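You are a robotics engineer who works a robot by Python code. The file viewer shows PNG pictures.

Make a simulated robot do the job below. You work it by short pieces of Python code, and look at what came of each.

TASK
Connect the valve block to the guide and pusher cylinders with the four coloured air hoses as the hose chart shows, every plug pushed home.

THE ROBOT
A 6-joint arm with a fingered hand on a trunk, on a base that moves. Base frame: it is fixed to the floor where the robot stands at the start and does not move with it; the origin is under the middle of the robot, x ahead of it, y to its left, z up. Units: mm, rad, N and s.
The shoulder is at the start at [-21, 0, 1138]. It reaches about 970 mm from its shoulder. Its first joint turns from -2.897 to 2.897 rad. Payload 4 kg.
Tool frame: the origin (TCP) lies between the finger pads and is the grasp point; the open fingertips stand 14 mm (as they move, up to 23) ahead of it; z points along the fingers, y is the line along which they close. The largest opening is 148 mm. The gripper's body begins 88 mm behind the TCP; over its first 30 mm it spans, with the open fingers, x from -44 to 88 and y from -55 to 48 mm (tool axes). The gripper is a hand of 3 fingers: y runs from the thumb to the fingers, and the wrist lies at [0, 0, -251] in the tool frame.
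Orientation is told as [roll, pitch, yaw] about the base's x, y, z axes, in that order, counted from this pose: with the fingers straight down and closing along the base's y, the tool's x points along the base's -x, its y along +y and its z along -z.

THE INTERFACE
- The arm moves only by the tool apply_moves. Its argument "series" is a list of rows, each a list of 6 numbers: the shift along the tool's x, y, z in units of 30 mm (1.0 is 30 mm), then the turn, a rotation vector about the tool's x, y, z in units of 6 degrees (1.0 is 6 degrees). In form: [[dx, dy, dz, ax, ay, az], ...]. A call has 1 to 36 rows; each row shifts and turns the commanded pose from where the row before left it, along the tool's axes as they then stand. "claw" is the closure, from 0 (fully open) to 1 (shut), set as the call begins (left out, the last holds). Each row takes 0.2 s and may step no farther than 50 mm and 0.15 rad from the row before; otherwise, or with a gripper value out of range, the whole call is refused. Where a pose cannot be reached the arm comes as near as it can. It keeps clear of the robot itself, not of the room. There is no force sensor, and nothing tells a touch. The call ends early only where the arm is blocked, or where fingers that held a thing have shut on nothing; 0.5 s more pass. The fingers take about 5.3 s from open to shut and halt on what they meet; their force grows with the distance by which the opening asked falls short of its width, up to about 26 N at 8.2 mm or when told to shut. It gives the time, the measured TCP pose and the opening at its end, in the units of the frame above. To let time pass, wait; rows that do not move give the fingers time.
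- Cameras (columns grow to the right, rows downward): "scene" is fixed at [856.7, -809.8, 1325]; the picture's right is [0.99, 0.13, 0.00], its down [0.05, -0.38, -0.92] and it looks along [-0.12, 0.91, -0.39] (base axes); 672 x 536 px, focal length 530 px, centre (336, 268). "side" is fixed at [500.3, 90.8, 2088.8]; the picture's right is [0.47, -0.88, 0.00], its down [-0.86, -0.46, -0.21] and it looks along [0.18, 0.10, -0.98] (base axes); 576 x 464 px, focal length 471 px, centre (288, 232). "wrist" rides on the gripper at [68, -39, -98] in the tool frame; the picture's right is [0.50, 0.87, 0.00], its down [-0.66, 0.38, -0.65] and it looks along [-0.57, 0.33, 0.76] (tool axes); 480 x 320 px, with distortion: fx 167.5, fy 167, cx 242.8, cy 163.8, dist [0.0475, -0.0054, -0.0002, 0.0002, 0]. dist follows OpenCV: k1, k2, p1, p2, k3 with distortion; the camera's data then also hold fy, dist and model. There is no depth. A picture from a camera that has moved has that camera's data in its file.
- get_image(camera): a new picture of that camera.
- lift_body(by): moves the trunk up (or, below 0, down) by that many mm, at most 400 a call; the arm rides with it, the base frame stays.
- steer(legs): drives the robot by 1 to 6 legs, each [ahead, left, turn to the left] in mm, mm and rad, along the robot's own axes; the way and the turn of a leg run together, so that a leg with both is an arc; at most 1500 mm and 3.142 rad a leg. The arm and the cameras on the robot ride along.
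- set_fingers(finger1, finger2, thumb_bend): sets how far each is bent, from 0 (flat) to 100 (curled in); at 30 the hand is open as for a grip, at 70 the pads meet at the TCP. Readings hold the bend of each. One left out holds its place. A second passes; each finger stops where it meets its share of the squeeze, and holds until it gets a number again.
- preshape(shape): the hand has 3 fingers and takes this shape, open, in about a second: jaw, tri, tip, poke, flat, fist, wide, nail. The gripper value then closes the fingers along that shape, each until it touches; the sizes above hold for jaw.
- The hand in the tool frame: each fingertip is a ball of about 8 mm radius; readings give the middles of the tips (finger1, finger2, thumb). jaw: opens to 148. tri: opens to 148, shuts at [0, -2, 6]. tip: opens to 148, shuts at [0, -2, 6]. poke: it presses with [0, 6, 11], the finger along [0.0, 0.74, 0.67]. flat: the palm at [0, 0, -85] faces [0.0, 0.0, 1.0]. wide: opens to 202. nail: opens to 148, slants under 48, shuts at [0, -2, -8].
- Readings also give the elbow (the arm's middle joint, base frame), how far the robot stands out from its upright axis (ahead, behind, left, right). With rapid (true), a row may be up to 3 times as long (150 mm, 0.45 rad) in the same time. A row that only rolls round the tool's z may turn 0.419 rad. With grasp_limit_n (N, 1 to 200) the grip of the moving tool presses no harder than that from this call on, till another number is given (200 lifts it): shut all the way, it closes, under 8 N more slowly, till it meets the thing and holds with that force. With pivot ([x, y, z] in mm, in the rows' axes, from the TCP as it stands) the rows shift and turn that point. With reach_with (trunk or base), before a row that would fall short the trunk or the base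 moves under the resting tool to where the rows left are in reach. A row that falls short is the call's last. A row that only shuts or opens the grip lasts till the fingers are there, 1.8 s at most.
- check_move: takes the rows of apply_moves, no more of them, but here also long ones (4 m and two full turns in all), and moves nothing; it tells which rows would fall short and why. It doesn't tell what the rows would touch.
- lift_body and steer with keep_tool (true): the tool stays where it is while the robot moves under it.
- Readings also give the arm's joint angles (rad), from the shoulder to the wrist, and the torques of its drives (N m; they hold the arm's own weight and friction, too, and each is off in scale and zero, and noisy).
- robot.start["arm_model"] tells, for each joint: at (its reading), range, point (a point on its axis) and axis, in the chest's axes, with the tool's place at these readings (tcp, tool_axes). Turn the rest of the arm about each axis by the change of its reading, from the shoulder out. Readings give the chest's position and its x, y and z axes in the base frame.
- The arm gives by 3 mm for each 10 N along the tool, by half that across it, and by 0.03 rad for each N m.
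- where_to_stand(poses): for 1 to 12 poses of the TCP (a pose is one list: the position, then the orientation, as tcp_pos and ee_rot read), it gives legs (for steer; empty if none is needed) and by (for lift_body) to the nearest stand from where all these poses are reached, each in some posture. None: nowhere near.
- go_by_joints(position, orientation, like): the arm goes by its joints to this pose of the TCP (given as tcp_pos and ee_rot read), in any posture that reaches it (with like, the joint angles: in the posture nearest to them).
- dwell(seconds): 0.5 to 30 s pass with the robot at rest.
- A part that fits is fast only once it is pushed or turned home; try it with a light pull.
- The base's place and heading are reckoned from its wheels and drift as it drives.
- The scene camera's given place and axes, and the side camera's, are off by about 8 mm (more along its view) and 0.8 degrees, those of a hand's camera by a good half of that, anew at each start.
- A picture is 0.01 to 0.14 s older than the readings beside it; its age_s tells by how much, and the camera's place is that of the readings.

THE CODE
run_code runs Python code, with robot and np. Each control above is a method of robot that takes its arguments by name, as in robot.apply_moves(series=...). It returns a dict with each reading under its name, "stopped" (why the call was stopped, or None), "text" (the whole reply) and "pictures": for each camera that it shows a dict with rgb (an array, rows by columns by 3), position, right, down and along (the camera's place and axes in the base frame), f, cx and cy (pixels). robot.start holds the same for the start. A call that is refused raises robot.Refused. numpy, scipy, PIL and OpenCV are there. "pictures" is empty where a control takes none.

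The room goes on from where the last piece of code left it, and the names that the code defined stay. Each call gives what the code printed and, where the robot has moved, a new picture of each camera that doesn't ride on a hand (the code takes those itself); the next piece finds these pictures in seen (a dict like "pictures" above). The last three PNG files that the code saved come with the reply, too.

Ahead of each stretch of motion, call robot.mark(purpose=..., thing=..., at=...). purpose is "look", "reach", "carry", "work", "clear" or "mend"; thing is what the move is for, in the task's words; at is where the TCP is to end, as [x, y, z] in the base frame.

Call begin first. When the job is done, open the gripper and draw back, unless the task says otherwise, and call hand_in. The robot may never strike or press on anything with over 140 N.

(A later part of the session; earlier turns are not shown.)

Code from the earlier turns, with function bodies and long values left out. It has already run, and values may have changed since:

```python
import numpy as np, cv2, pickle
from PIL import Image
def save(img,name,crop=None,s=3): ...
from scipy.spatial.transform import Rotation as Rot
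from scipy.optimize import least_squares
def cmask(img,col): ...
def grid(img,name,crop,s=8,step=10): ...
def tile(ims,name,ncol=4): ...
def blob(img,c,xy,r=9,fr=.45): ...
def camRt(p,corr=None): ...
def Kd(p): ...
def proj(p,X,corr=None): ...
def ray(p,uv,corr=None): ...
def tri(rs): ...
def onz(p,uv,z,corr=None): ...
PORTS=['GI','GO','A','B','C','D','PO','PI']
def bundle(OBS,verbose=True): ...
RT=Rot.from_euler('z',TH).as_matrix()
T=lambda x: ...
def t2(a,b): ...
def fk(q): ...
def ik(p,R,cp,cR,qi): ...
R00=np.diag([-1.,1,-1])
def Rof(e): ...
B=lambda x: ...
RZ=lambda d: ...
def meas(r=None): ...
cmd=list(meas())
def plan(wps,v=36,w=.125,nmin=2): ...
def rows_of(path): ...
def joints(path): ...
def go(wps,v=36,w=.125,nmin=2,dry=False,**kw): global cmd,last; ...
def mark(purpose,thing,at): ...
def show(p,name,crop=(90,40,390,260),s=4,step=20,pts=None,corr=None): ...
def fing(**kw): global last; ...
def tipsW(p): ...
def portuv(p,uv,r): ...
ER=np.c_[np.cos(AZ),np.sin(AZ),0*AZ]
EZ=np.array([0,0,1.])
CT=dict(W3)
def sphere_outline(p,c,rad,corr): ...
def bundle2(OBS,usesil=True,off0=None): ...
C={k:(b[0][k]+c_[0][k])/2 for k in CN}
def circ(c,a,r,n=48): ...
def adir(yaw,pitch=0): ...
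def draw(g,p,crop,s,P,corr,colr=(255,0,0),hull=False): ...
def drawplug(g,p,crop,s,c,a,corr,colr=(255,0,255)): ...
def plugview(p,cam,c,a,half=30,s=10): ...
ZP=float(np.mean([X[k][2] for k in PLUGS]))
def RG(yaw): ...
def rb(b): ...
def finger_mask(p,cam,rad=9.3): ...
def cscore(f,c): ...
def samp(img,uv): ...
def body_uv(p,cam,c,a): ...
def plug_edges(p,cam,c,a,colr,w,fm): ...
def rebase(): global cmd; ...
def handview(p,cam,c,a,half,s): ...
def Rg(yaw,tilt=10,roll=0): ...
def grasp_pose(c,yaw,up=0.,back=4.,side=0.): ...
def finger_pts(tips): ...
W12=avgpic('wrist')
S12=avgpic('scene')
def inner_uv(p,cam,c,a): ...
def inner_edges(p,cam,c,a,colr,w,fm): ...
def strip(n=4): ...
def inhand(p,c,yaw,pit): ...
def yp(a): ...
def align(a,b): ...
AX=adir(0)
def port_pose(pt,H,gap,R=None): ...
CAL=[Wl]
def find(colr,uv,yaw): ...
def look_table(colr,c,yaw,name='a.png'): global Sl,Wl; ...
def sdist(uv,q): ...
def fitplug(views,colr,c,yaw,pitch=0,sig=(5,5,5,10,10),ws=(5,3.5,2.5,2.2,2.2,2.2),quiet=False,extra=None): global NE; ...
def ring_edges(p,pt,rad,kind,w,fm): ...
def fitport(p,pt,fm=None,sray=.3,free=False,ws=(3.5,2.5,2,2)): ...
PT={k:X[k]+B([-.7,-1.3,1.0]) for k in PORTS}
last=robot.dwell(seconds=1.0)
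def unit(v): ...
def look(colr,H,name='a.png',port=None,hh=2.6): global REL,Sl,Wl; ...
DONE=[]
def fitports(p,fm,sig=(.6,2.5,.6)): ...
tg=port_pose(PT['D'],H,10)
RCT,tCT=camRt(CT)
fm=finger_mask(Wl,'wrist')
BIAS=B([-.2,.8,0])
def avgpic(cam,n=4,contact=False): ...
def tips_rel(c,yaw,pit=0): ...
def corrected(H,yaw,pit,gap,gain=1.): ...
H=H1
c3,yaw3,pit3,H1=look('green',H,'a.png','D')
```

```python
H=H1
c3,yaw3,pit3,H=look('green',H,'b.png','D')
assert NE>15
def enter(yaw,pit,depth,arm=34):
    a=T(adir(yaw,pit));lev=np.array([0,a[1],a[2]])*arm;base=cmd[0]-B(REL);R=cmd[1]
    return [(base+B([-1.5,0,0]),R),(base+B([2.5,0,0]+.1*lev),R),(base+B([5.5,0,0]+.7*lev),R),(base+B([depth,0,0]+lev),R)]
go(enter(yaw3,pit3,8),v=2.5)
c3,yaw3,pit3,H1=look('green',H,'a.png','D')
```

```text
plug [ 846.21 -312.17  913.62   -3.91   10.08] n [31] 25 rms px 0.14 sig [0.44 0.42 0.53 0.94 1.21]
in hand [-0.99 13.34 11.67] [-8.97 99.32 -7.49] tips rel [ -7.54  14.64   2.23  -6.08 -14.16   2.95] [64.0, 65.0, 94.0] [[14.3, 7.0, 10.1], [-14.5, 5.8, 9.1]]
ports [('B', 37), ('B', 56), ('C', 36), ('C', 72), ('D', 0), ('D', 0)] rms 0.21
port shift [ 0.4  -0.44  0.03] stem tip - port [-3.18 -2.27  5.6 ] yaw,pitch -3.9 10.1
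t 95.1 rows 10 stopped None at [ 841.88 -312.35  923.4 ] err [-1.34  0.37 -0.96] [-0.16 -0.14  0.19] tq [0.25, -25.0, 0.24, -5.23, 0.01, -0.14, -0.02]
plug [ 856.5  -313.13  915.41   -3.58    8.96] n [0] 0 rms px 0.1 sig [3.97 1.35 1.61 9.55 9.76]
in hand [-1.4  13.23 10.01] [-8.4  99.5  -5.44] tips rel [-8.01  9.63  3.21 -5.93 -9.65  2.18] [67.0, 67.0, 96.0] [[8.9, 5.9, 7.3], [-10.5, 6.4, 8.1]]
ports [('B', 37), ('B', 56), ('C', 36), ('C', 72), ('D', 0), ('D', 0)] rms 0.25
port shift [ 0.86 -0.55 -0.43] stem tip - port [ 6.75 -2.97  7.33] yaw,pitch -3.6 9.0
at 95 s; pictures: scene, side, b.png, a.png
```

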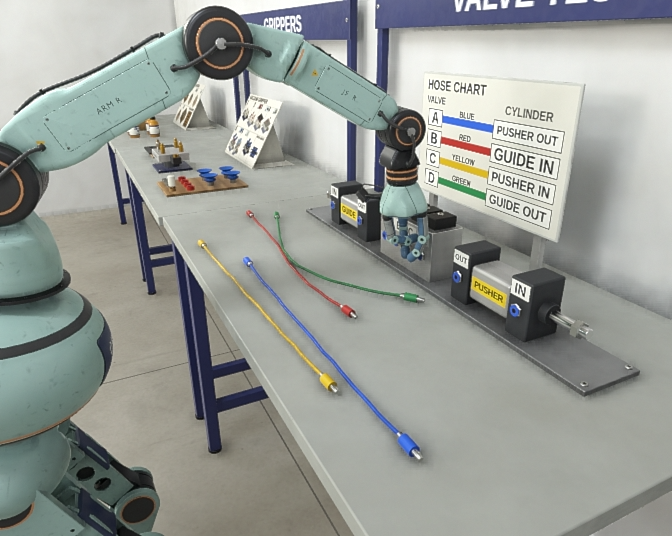

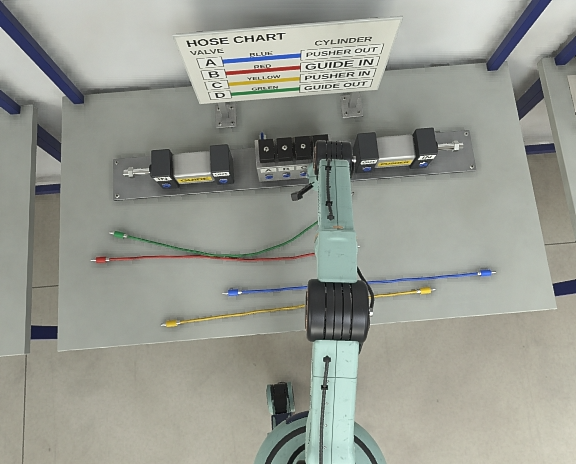

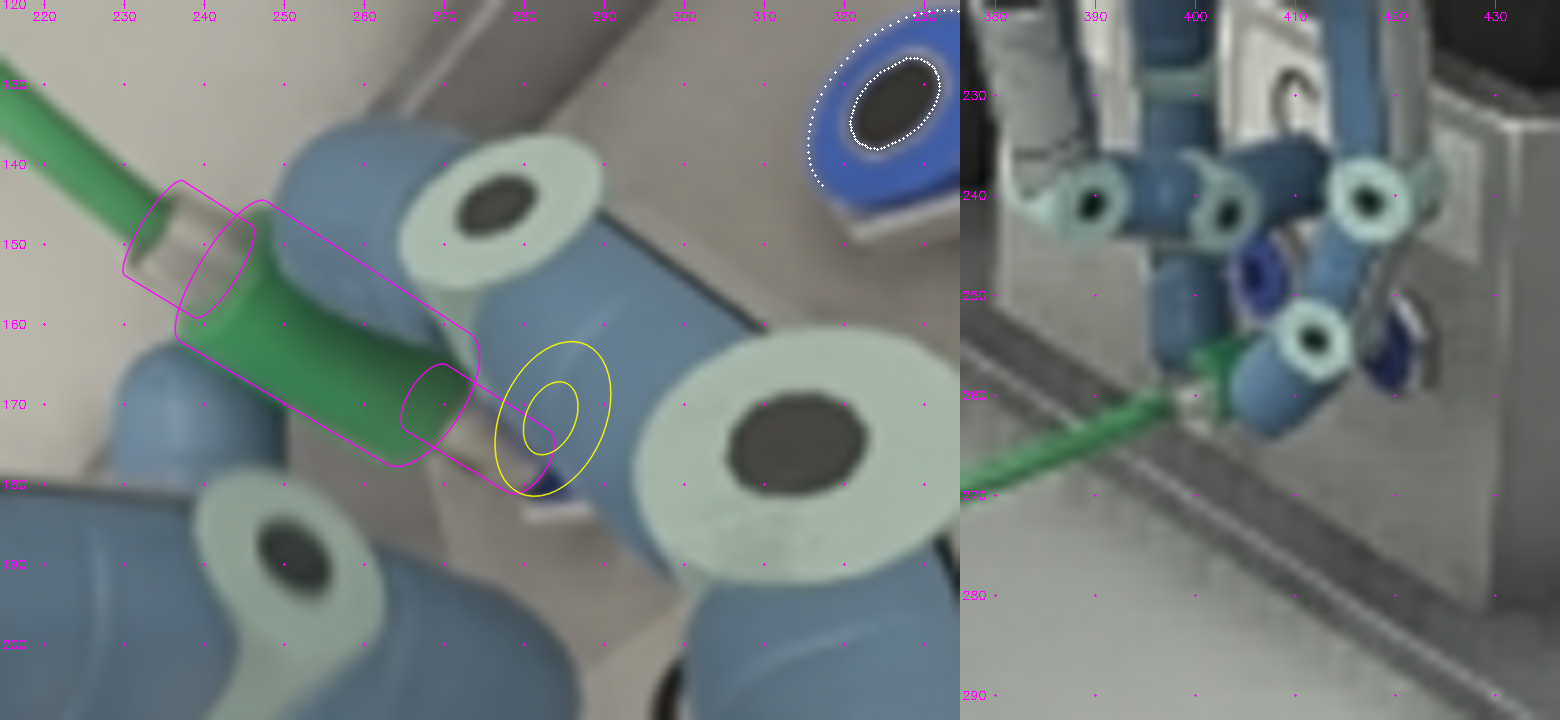

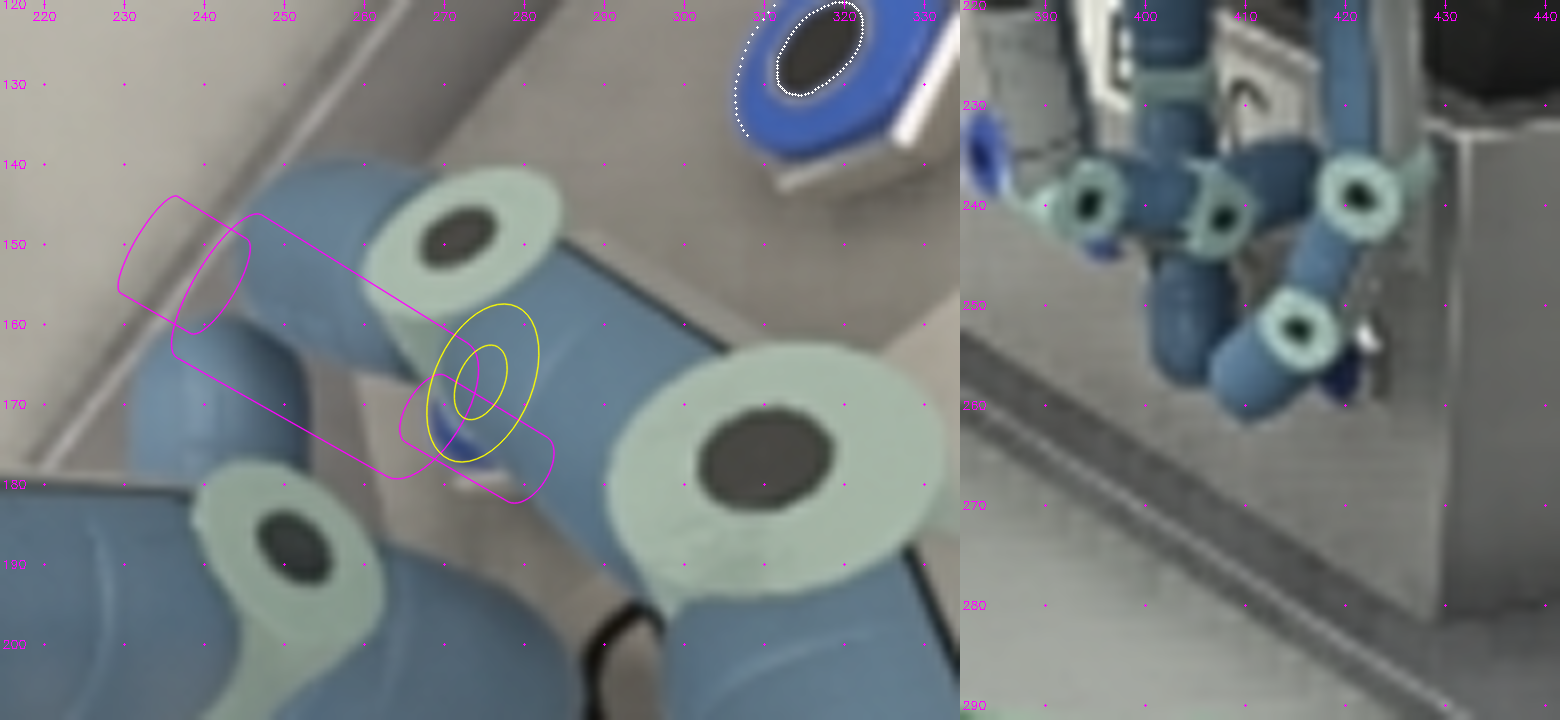

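```python
import time
_camRt=camRt
def camRt(p,corr=None):
    key=(None if corr is None else tuple(corr),tuple(np.asarray(p['position'],float)),tuple(np.asarray(p['along'],float)))
    if p.get('_k')!=key:p['_k']=key;p['_v']=_camRt(p,corr)
    return p['_v']
_CS={}
def circ(c,a,r,n=48):
    if n not in _CS:
        th=np.linspace(0,2*np.pi,n,endpoint=False);_CS[n]=np.c_[np.cos(th),np.sin(th)]
    h=np.hypot(a[0],a[1]);ex,ey=a[1]/h,-a[0]/h
    return c+r*_CS[n]@np.array([[ex,ey,0],[ey*a[2],-ex*a[2],ex*a[1]-ey*a[0]]])
def gn(res,x,n=2,h=.05):
    for _ in range(n):
        r=res(x);J=np.array([(res(x+h*e)-r)/h for e in np.eye(len(x))]).T;w=(1+r*r)**-.25
        x=x-np.linalg.lstsq(J*w[:,None],r*w,rcond=None)[0]
    return x,r
def qplug(p,colr,H,fm,hh=2.2,ws=(5,3.5,2.5,2.2,2.2),tipsprior=True):
    P,R=p['tool'];mid=tipsW(p)[:2].mean(0);x0=np.r_[T(P+R@H[0]),yp(R@H[1])];x=x0.copy()
    for w in ws:
        c,a=B(x[:3]),adir(*x[3:]);E=plug_edges(p,'wrist',c,a,colr,w,fm);I=inner_edges(p,'wrist',c,a,colr,w,fm)
        def res(x):
            c,a=B(x[:3]),adir(*x[3:]);l=np.array([-a[1],a[0],0]);up=np.array([-a[0]*a[2],-a[1]*a[2],1-a[2]**2])
            r=[(x-x0)/[4,4,4,10,10],np.array([((mid-c)@l-.3)/.6,((mid-c)@up-hh)/1.0])*tipsprior]
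            if len(E):r.append(sdist(body_uv(p,'wrist',c,a),E[:,:2])/.6)
            if len(I):r.append(sdist(inner_uv(p,'wrist',c,a),I[:,:2])/.6)
            return np.concatenate(r)
        x,r=gn(res,x)
    return B(x[:3]),x[3],x[4],len(E),len(I),np.sqrt(np.mean(r**2))*.6
def qports(p,fm,sig=(.6,1.5,.6)):
    ks=[];R,t=camRt(p,C['wrist'])
    for k in PORTS:
        z=(PT[k]-t)@R[:,2]
        if k in DONE or z<30 or z>200:continue
        u,v=proj(p,PT[k],C['wrist'])
        if 10<u<470 and 10<v<310:ks.append(k)
    x=np.zeros(3);n=0
    for w in(3.5,2.2,2):
        Es=[(k,rad,ring_edges(p,PT[k]+B(x),rad,kind,w if kind=='o' else min(w,3),fm)) for k in ks for rad,kind in((8.9,'o'),(4.2,'i'))]
        def res(x):return np.concatenate([x/sig]+[sdist(proj(p,circ(PT[k]+B(x),AX,rad,72),C['wrist']),E) for k,rad,E in Es if len(E)])
        x,r=gn(res,x,1);n=sum(len(E) for _,_,E in Es)
    return B(x),n
p=CAL[1];t0=time.time();fm=finger_mask(p,'wrist');t1=time.time();o=qplug(p,'green',(np.array([0,12.,12.5]),unit([0,1,.1])),fm);t2_=time.time();d=qports(p,fm);t3=time.time()
print(t1-t0,t2_-t1,t3-t2_,o,d)
t0=time.time();pa=plan([(cmd[0]+[0,0,10],cmd[1])],2);joints(pa);print(time.time()-t0)
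t0=time.time();robot.get_image(camera='wrist');print(time.time()-t0)
c,yaw,pit,ims=fitplug([(avgpic('scene'),'scene')],'green',onz(Sl,(412,298),857.6,C['scene']),-55,0,(4,4,.2,20,.5));tile(ims,'a.png',1)
print('overshoot tip',W12['tool'][1].T@(tri([ray(W12,(233.5,160),C['wrist']),ray(S12,(423,347),C['scene'])])-W12['tool'][0]))
print(last['pictures'].keys())
```

```text
0.0072858333587646484 0.06765389442443848 0.1574997901916504 (array([869.46, 198.07, 910.44]), np.float64(1.6520410509635919), np.float64(3.7372669027538783), 30, 31, np.float64(0.2695525293752378)) (array([-0.09, -0.04, -0.99]), 212)
0.03425312042236328
0.5829122066497803
plug [ 816.58 -374.95  857.61  -55.96   -0.  ] n [34] 0 rms px 0.13 sig [0.6  0.81 0.2  5.01 0.5 ]
overshoot tip [ 4.41 -8.3  -2.29]
dict_keys([])
at 95 s; pictures: a.png
```

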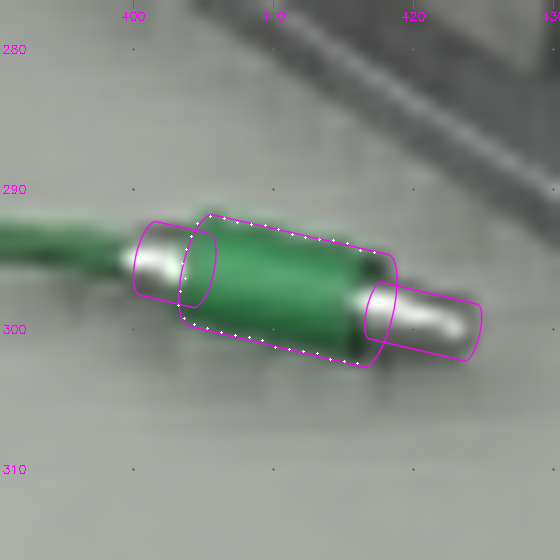

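```python
HIST=[]
def snap(n=2):
    ps=[robot.get_image(camera='wrist')['pictures']['wrist'] for _ in range(n)]
    p=dict(ps[-1]);p['cmd']=tuple(cmd);p['tips']=np.array(last['fingertips']);P,R=meas()
    if n>1 and np.abs(ps[-1]['rgb'][140:185,225:290].astype(float)-ps[-2]['rgb'][140:185,225:290]).mean()<3:p['rgb']=np.mean([q['rgb'].astype(float) for q in ps[-2:]],0).round().astype(np.uint8)
    Rc,t=camRt(p);Rt=Rc@RCT.T;Ps=[P,cmd[0]+BIAS,t-Rt@tCT];w=[.4,.4 if np.linalg.norm(P-Ps[1])<2.2 else .001,.2]
    P=np.average(Ps,0,w);R=Rot.from_matrix([R,cmd[1],Rt]).mean([.5,.15,.35]).as_matrix();p['tool']=(P,R);Rc=R@RCT
    p.update(position=P+R@tCT,right=Rc[:,0],down=Rc[:,1],along=Rc[:,2]);return p
def ql(colr,port=None,n=2,**kw):
    global Wl,H,REL,PY,NE,PC
    Wl=snap(n);fm=finger_mask(Wl,'wrist');c,yaw,pit,NE,ni,rms=qplug(Wl,colr,H,fm,**kw);a=adir(yaw,pit);pt=None
    if NE>8:H=inhand(Wl,c,yaw,pit)
    PY=(yaw,pit);PC=c;s=''
    if port:
        for pts in(np.r_[circ(c-a*13,a,8.7),circ(c+a*13.7,a,8.7)],np.r_[circ(c,a,4.7),circ(c+a*27.7,a,4.7)]):
            cv2.fillConvexPoly(fm,cv2.convexHull(proj(Wl,pts,C['wrist']).round().astype(np.int32)),1)
        d,n_=qports(Wl,fm);pt=PT[port]+d;REL=T(c+a*27-pt);s=f'REL {REL} shift {T(d)} n{n_}'
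    tr=tips_rel(c,yaw,pit)[:2]
    print(f'  yaw {yaw:.1f} pit {pit:.1f} n {NE},{ni} rms {rms:.2f} H {H[0]} tips {tr.mean(0)} gap {tr[0,1]-tr[1,1]:.1f}',last['bend'],s)
    HIST.append((Wl,c,a,pt));return NE>8
def film(name,k=6,s=5,crop=(205,120,315,205),ncol=3):
    ims=[]
    for W,c,a,pt in HIST[-k:]:
        g=grid(np.clip(255*(W['rgb']/255.)**.8,0,255).astype(np.uint8),None,crop,s,20);drawplug(g,W,crop,s,c,a,C['wrist'])
        if pt is not None:
            for rr in(8.9,4.2):draw(g,W,crop,s,circ(pt,AX,rr),C['wrist'],(255,255,0))
        ims.append(g)
    tile(ims,name,ncol)
def wait(s):
    global last
    last=robot.dwell(seconds=s)
TILT=18
mark('mend','green hose plug',grasp_pose(c,yaw,1.6)[0])
fing(finger1=64,finger2=64)
go([(B([815,-330,915]),Rg(-20,12)),grasp_pose(c,yaw,20,3)],grasp_limit_n=12);print(last['bend'],last['fingertips'])
c,yaw=look_table('green',c,yaw)
go([grasp_pose(c,yaw,1.6,3.5,0)],v=9)
H=inhand({'tool':cmd},c,yaw,0);ql('green',tipsprior=False)
fing(finger1=70,finger2=70);ql('green')
film('b.png',2)
```

```text
t 96.4 bend [64.0, 64.0, 95.0] tips [[17.1, 10.5, 5.2], [-17.0, 10.4, 7.4], [-0.2, 24.6, -28.7]] w 27.1 stopped None err [-1.34  0.37 -0.96]
t 98.9 rows 10 stopped None at [ 808.23 -361.08  881.1 ] err [-0.54  2.31  0.08] [ 0.04 -0.25 -0.08] tq [0.41, -23.57, 0.12, -4.8, -0.16, -0.08, 0.02]
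[64.0, 64.0, 96.0] [[16.8, 10.5, 5.8], [-16.4, 9.4, 6.2], [0.1, 25.1, -28.3]]
plug [ 816.31 -376.12  857.57  -54.73    0.04] n [41] 28 rms px 0.15 sig [0.16 0.21 0.15 0.86 0.3 ]
[ -4.27  18.28  21.1   -5.94 -14.89  20.28]
t 100.2 rows 4 stopped None at [ 806.47 -361.96  862.6 ] err [-1.5   2.36 -0.02] [ 0.07 -0.09 -0.22] tq [-0.1, -22.21, 0.16, -3.78, -0.13, -0.09, 0.08]
  yaw -52.2 pit 1.9 n 40,22 rms 0.17 H [-2.04 16.   12.48] tips [-7.56  3.    4.26] gap 33.2 [64.0, 64.0, 96.0] 
t 101.2 bend [64.0, 65.0, 95.0] tips [[14.7, 8.1, 6.2], [-15.1, 7.7, 6.9], [-0.3, 24.9, -28.4]] w 27.1 stopped None err [-2.35  1.24  1.78]
  yaw -53.3 pit -0.2 n 34,20 rms 0.16 H [-0.54 13.86 11.26] tips [-7.13  0.54  2.6 ] gap 29.8 [64.0, 65.0, 95.0]
at 101 s; pictures: scene, side, a.png, b.png
```

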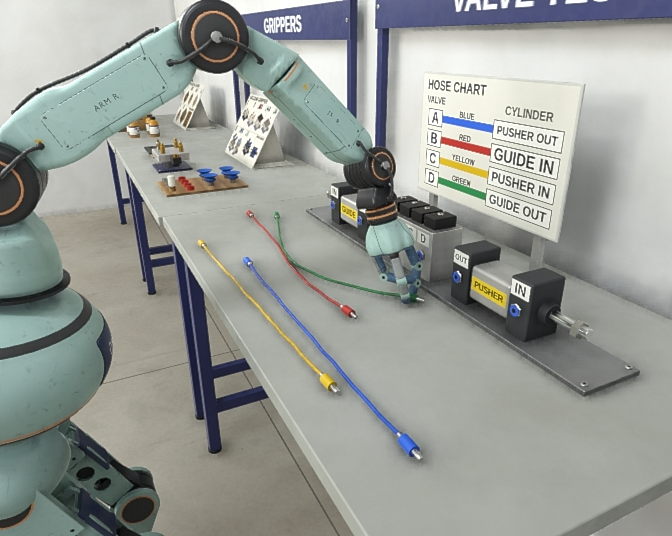

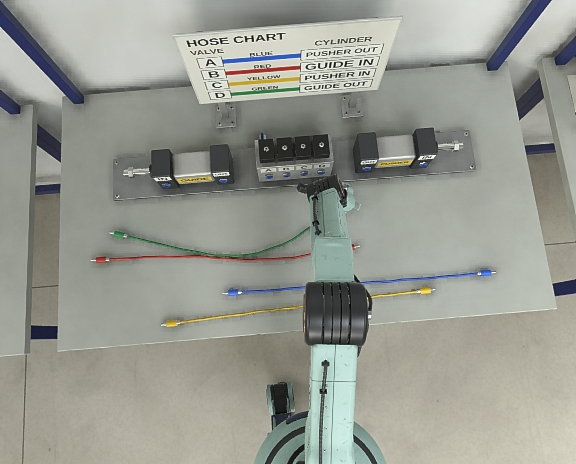

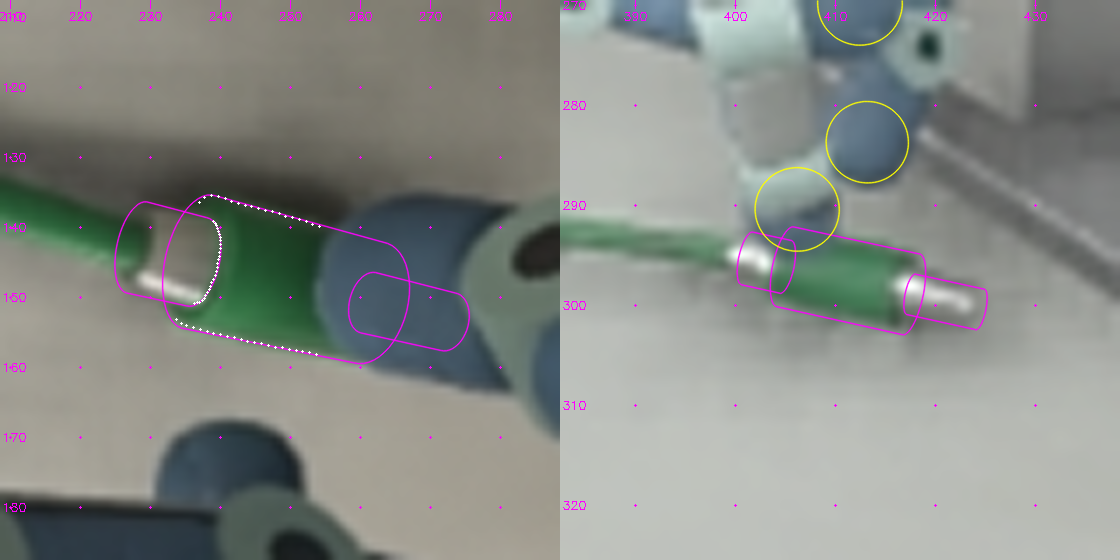

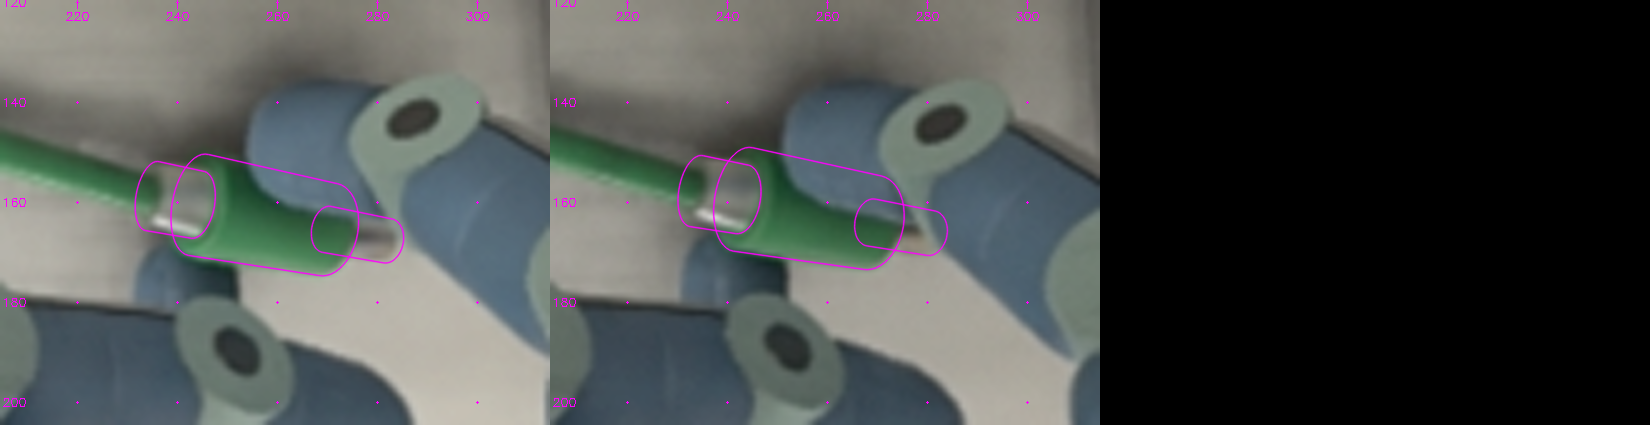

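```python
mark('carry','green hose plug to valve port D',port_pose(PT['D'],H,5)[0])
go([(cmd[0]+B([0,0,3]),cmd[1])],v=1.5,nmin=3);print(last['fingertips']);ql('green')
go([(cmd[0]+B([0,0,10]),cmd[1])],v=6);print(last['fingertips']);ql('green')
film('b.png',3)
```

```text
t 102.4 rows 4 stopped None at [ 807.92 -363.39  865.1 ] err [-0.05  0.93 -0.52] [ 0.11 -0.14 -0.16] tq [0.06, -23.92, 0.13, -4.64, -0.17, -0.25, -0.02]
[[16.5, 7.4, 7.2], [-14.2, 7.6, 7.2], [-0.2, 25.1, -28.2]]
  yaw -54.1 pit -0.4 n 34,19 rms 0.13 H [ 0.69 12.22 11.18] tips [-5.72  0.54  2.29] gap 30.7 [64.0, 65.0, 96.0] 
t 103.7 rows 4 stopped None at [ 805.76 -363.41  878.1 ] err [-2.21  0.91  2.48] [ 0.11 -0.14 -0.16] tq [-0.02, -23.59, 0.11, -4.64, -0.21, -0.12, 0.03]
[[15.3, 7.2, 8.0], [-11.8, 3.9, 10.4], [-0.2, 25.1, -28.2]]
  yaw -54.7 pit 3.5 n 32,18 rms 0.15 H [ 1.71 10.32 13.65] tips [-5.73  0.06  3.11] gap 27.1 [64.0, 66.0, 96.0]
at 104 s; pictures: scene, side, b.png
```

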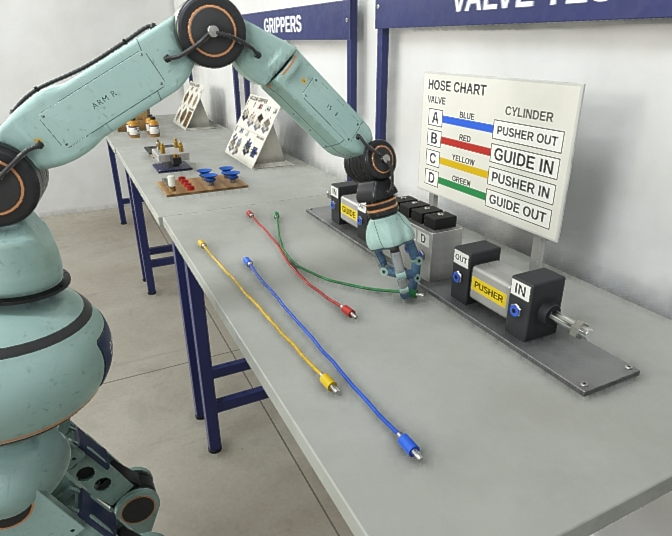

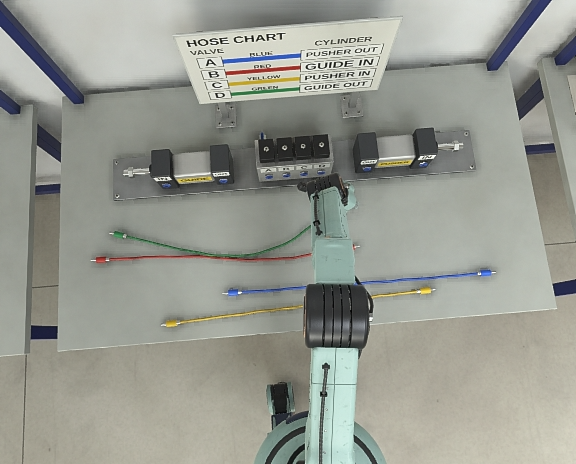

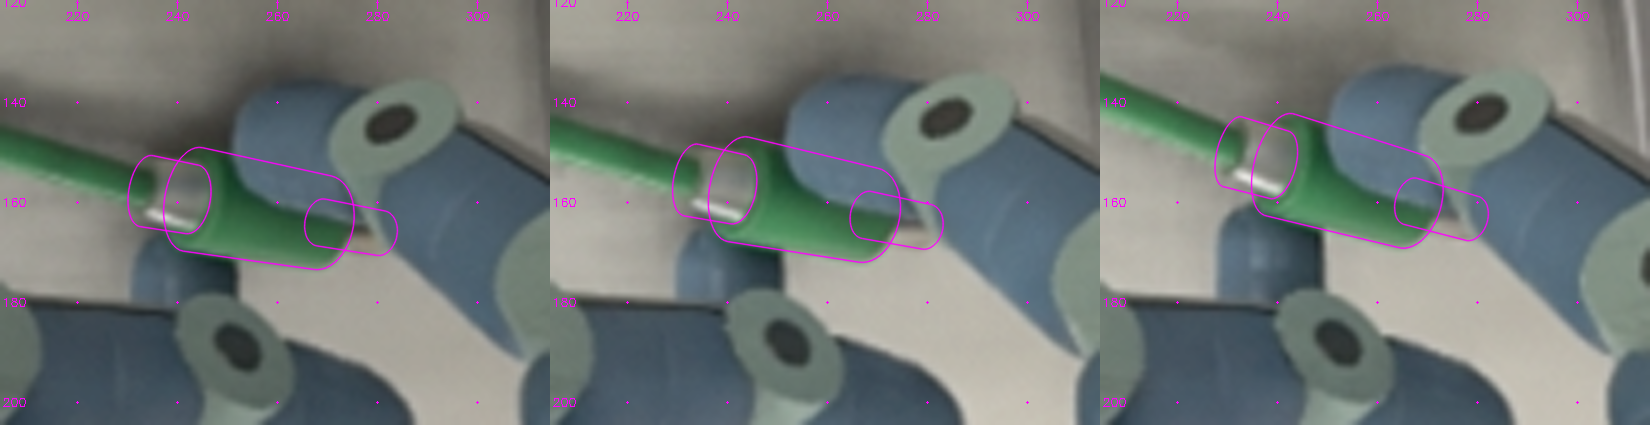

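```python
def front_pose(port,gap,tilt,pit=10):
    R=Rg(0,tilt);yw=yp(R@H[1])[0];R=Rg(-yw+2,tilt)
    piv=H[0]-6*H[1]
    return PT[port]-AX*gap-adir(0,pit)*33-R@piv-BIAS,R
def tipto(d,v=4,nmin=1): return go([(cmd[0]+B(np.array(d,float)-REL),cmd[1])],v=v,nmin=nmin)
try:
    tg=front_pose('D',8,18)
    go([(B([795,-335,905]),Rg(-35,18)),(tg[0]+B([-20,-2,0]),Rg(-8,18)),tg],v=20,w=.11)
    H=(H[0],unit(H[1]+[0,0,-.08]));assert ql('green','D')
    for i in range(4):
        p0=PY[1];wait(1.0);assert ql('green','D',1)
        if abs(PY[1]-p0)<.5:break
    tipto([-1.5,0,0]);assert ql('green','D',1)
    if np.abs(REL[1:]).max()>.6:tipto([-1.,0,0]);assert ql('green','D',1)
    tipto([2.5,0,0],v=2.5);assert ql('green','D',1)
finally: film('b.png',6)
```

```text
t 106.4 rows 11 stopped None at [ 826.31 -312.21  917.  ] err [-0.91  1.8  -0.15] [-0.11 -0.17  0.09] tq [0.24, -23.32, 0.13, -4.84, 0.16, -0.47, -0.06]
  yaw 2.3 pit 7.1 n 0,0 rms 0.10 H [ 1.71 10.32 13.65] tips [-5.87  0.3   2.32] gap 24.2 [65.0, 67.0, 94.0] REL [-8.64  1.52 -0.52] shift [ 0.23  0.18 -0.17] n210
Traceback (most recent call last):
  File "code52", line 10, in <module>
    H=(H[0],unit(H[1]+[0,0,-.08]));assert ql('green','D')
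                                          ~~^^^^^^^^^^^^^
AssertionError
at 106 s; pictures: scene, side, b.png
```

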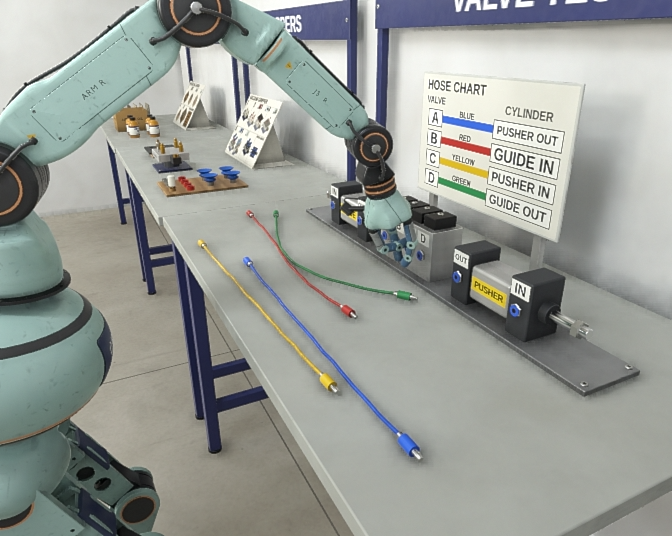

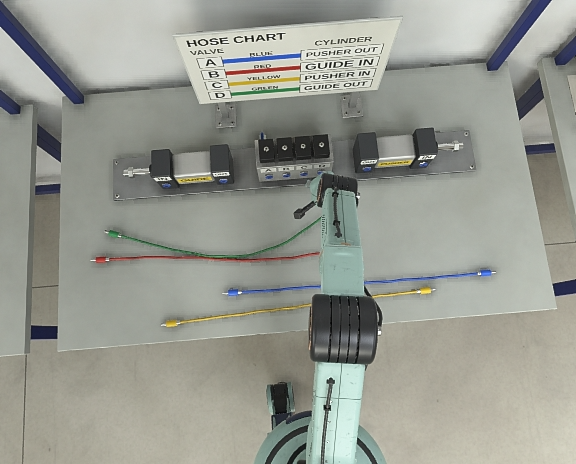

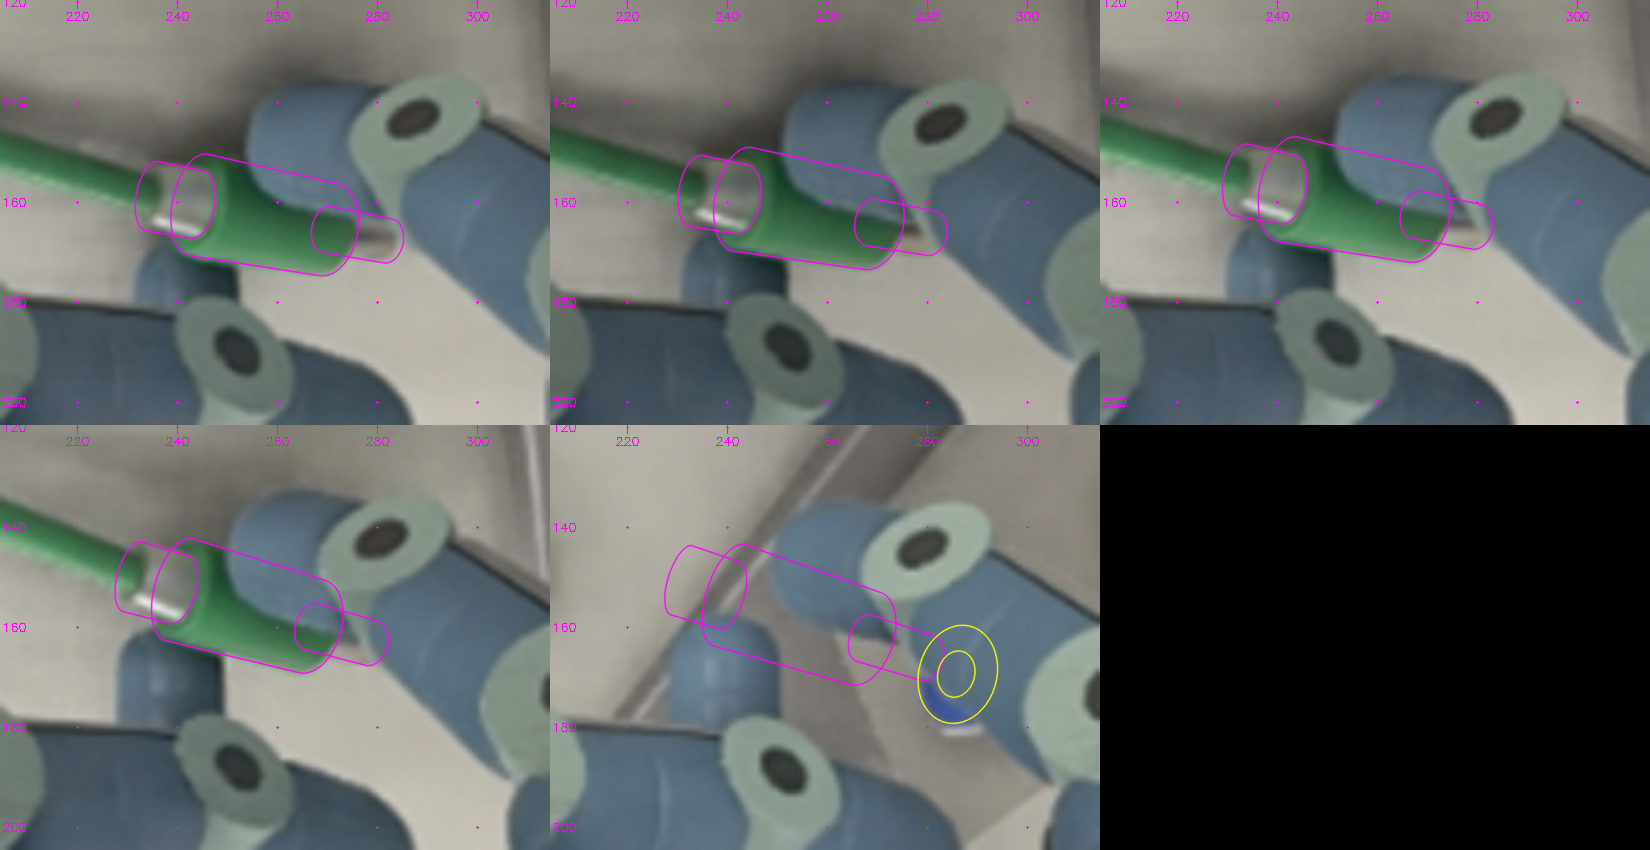

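```python
GAM=9
def Rx(yaw,tilt=11,roll=2.5,gam=None):
    return RT@RZ(yaw)@Rot.from_euler('x',roll,degrees=True).as_matrix()@Rot.from_euler('y',-tilt,degrees=True).as_matrix()@RZ(GAM if gam is None else gam)@R00
def xpose(c,yaw,up=1.6,side=0.5,back=0):
    R=Rx(yaw);F=RT@RZ(yaw)
    return np.r_[c[:2],ZP]+F@np.array([-19.3-back,12.5+side,up])-R@(ER[0]*8.7+EZ*6.2)-BIAS,R
BIAS=B([-.6,1.3,0])
S=avgpic('scene');c,yaw,pit,ims=fitplug([(S,'scene')],'green',onz(S,(404,295),857.6,C['scene']),-58,0,(4,4,.2,20,.5))
mark('mend','green hose plug',xpose(c,yaw)[0])
fing(finger1=70,finger2=70,thumb_bend=58)
go([(B([805,-340,910]),Rx(-75,14)),xpose(c,yaw,20,2)],grasp_limit_n=200);print(last['bend'],last['fingertips'])
c,yaw=look_table('green',c,yaw);print(tips_rel(c,yaw))
show(Wl,'b.png',(120,70,360,250),4)
```

```text
plug [ 809.71 -360.72  857.6   -55.49   -0.  ] n [34] 0 rms px 0.11 sig [0.61 0.82 0.2  5.09 0.5 ]
t 107.8 bend [70.0, 69.0, 73.0] tips [[8.0, 3.9, 6.0], [-8.7, 4.3, 7.3], [-0.2, 3.9, -7.1]] w 1.2 stopped None err [-1.08  1.91 -0.05]
t 110.0 rows 9 stopped None at [ 811.89 -345.07  886.8 ] err [-0.44  0.38  1.24] [ 0.11 -0.09  0.03] tq [0.41, -24.12, 0.11, -4.77, -0.04, -0.22, -0.04]
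[70.0, 69.0, 57.0] [[8.0, 3.9, 6.0], [-6.6, 4.7, 7.2], [0.5, -32.2, 5.9]]
plug [ 810.95 -361.8   857.57  -55.95    0.13] n [62] 28 rms px 0.22 sig [0.17 0.14 0.15 0.55 0.31]
[-21.31  13.02  21.05  -7.07  16.14  22.73]
[[-21.31  13.02  21.05]
 [ -7.07  16.14  22.73]
 [ -8.22 -21.43  22.05]]
at 110 s; pictures: scene, side, a.png, b.png
```

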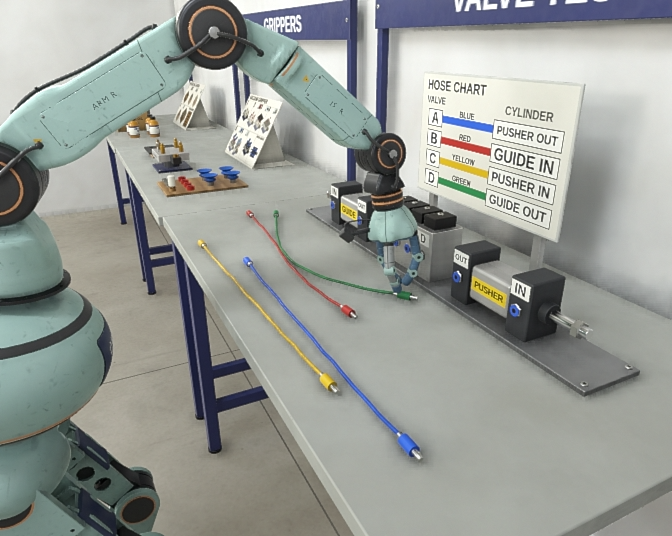

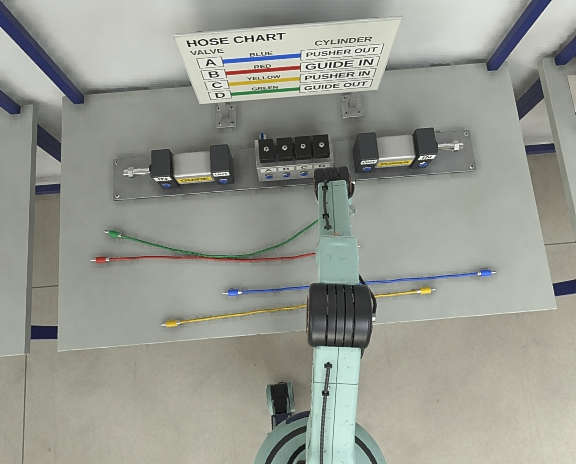

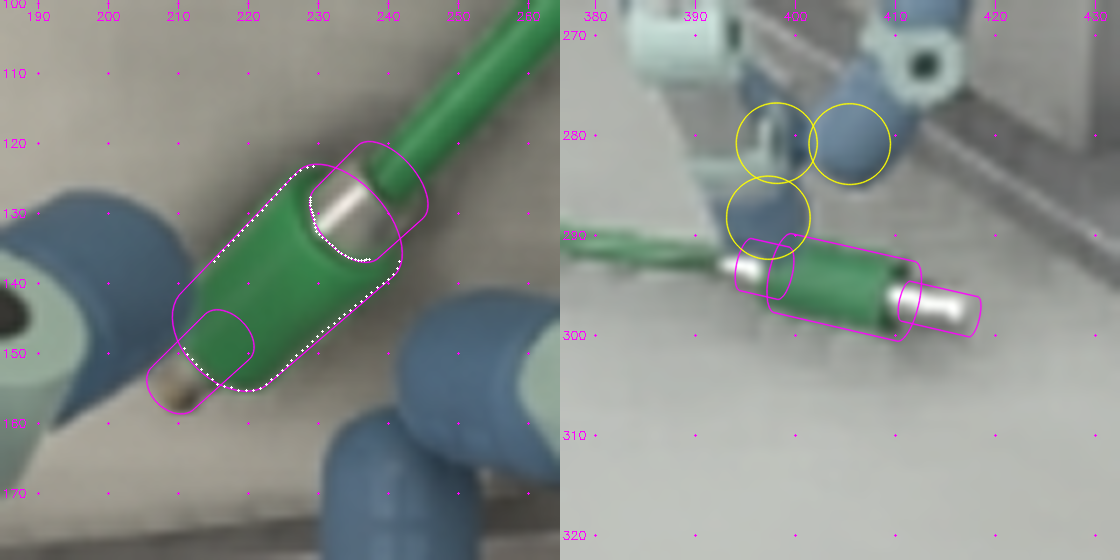

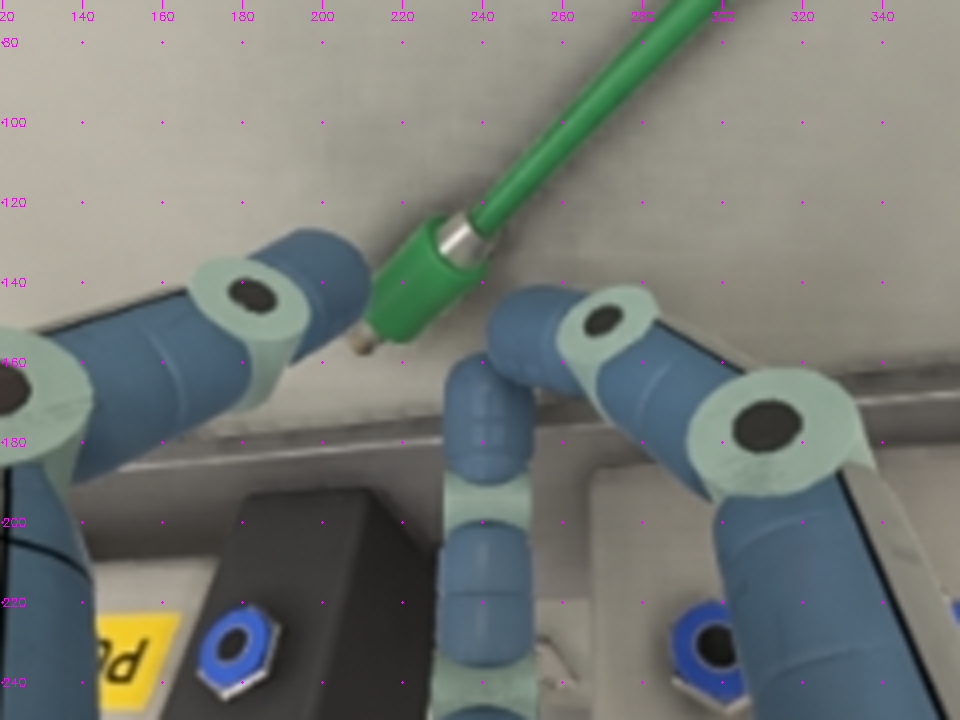

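```python
def ql(colr,port=None,n=2,**kw):
    global Wl,H,REL,PY,NE,PC
    kw.setdefault('tipsprior',False)
    Wl=snap(n);fm=finger_mask(Wl,'wrist');c,yaw,pit,NE,ni,rms=qplug(Wl,colr,H,fm,**kw);a=adir(yaw,pit);pt=None
    if NE>8:H=inhand(Wl,c,yaw,pit)
    PY=(yaw,pit);PC=c;s=''
    if port:
        for pts in(np.r_[circ(c-a*13,a,8.7),circ(c+a*13.7,a,8.7)],np.r_[circ(c,a,4.7),circ(c+a*27.7,a,4.7)]):
            cv2.fillConvexPoly(fm,cv2.convexHull(proj(Wl,pts,C['wrist']).round().astype(np.int32)),1)
        d,n_=qports(Wl,fm);pt=PT[port]+d;REL=T(c+a*27-pt);s=f'REL {REL} shift {T(d)} n{n_}'
    tr=tips_rel(c,yaw,pit).round(1).tolist()
    print(f'  yaw {yaw:.1f} pit {pit:.1f} z {c[2]:.1f} n {NE},{ni} rms {rms:.2f} H {H[0]} tips {tr}',last['bend'],s)
    HIST.append((Wl,c,a,pt));return NE>8
go([xpose(c,yaw,2.0,0.3,-.5)],v=9)
H=inhand({'tool':(cmd[0]+BIAS,cmd[1])},c,yaw,0);ql('green')
r=fing(finger1=72,finger2=72,thumb_bend=68);print(r['joint torques']);ql('green',n=1)
wait(.5);print(last['fingertips'],last['joint torques']);ql('green')
film('b.png',3,crop=(170,120,280,205))
```

```text
t 111.1 rows 4 stopped None at [ 812.52 -347.04  868.1 ] err [-0.06  0.88  0.54] [ 0.11 -0.17 -0.07] tq [0.05, -24.8, 0.26, -4.89, -0.24, -0.19, 0.06]
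  yaw -55.8 pit 3.0 z 854.8 n 66,27 rms 0.15 H [ -9.98 -10.58  14.89] tips [[-21.0, 11.3, 6.6], [-6.6, 14.3, 7.5], [-8.3, -23.3, 6.9]] [70.0, 69.0, 57.0] 
t 112.3 bend [70.0, 69.0, 68.0] tips [[6.1, 7.6, 5.2], [-7.2, 7.8, 4.6], [-0.1, -15.5, 7.8]] w 9.3 stopped None err [-2.14  0.8   1.44]
[-0.23, -22.57, 0.23, -4.45, 0.11, -0.27, -0.03]
  yaw -63.4 pit -3.9 z 860.3 n 12,0 rms 0.44 H [-12.97  -6.21  10.77] tips [[-22.9, 7.7, 0.4], [-10.8, 11.4, 4.4], [-10.1, -12.6, -0.5]] [70.0, 69.0, 68.0] 
[[5.5, 6.8, 5.1], [-7.2, 7.8, 4.6], [-0.1, -15.5, 7.8]] [-0.17, -22.99, 0.06, -4.28, 0.02, -0.18, 0.0]
  yaw -60.6 pit -1.2 z 857.4 n 18,19 rms 0.37 H [-9.77 -3.37 13.07] tips [[-18.5, 6.0, 4.6], [-6.8, 9.8, 7.9], [-7.4, -14.3, 2.9]] [70.0, 69.0, 68.0]
at 113 s; pictures: scene, side, b.png
```

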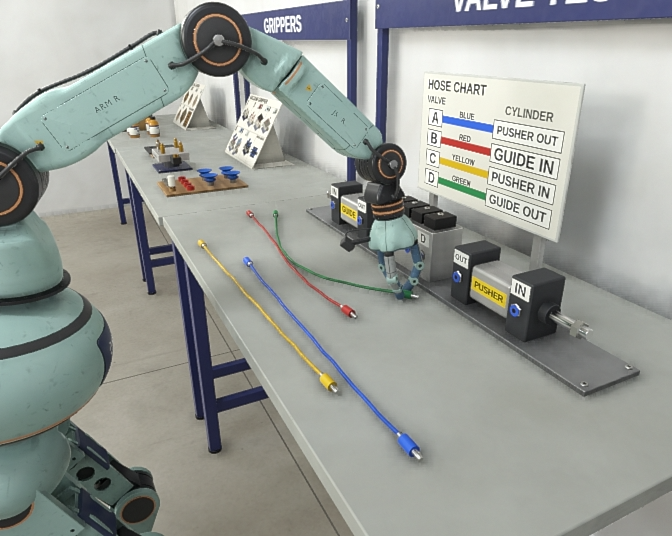

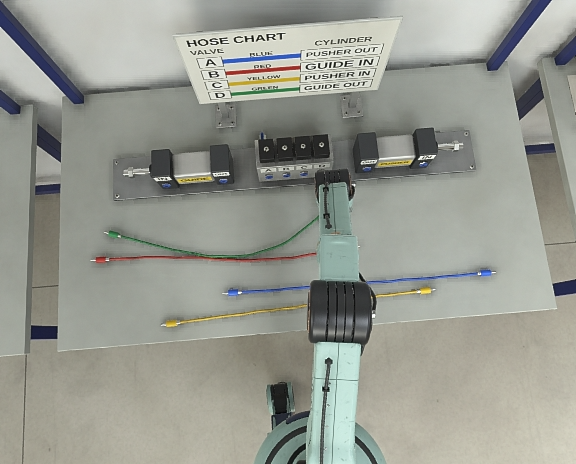

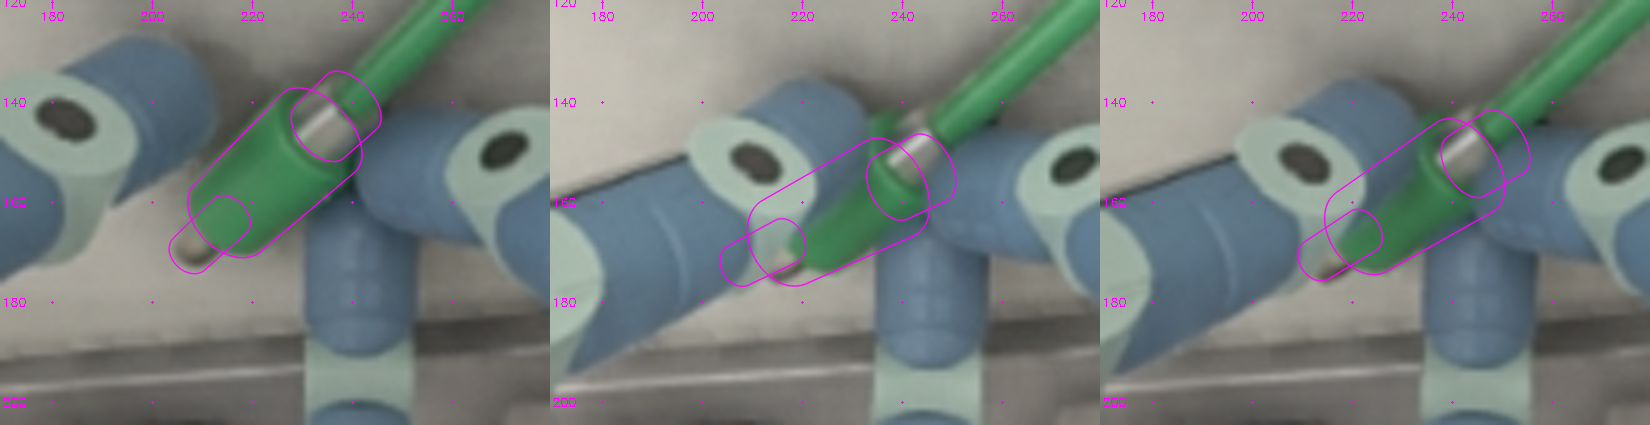

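```python
go([(cmd[0]+B([0,0,10]),cmd[1])],v=5);print(last['fingertips']);ql('green')
wait(1.);print(last['fingertips'],last['joint torques']);ql('green')
film('b.png',3,crop=(170,120,280,205))
S=avgpic('scene');tile([handview(Wl,'wrist',PC,adir(*PY),40,8),handview(S,'scene',PC,adir(*PY),27,12)],'a.png',2)
```

```text
t 113.9 rows 4 stopped None at [ 811.37 -345.69  876.5 ] err [-1.21  2.23 -1.06] [ 0.1  -0.25  0.  ] tq [0.25, -23.99, 0.12, -5.13, -0.07, -0.05, -0.04]
[[5.5, 6.8, 5.1], [-7.2, 7.8, 4.6], [-0.1, -15.5, 7.8]]
  yaw -58.2 pit -0.9 z 867.8 n 23,19 rms 0.22 H [-7.11 -4.83 10.53] tips [[-15.5, 8.8, 2.8], [-3.6, 12.1, 6.0], [-5.2, -11.9, 1.0]] [70.0, 69.0, 68.0] 
[[5.5, 6.8, 5.1], [-7.2, 7.8, 4.6], [-0.1, -15.5, 7.8]] [-0.04, -24.13, 0.2, -4.93, -0.1, -0.14, -0.04]
  yaw -58.1 pit -1.7 z 868.4 n 24,19 rms 0.20 H [-6.38 -5.07  9.72] tips [[-14.6, 9.3, 2.0], [-2.8, 12.5, 5.3], [-4.5, -11.5, 0.4]] [70.0, 69.0, 68.0]
at 115 s; pictures: scene, side, b.png, a.png
```

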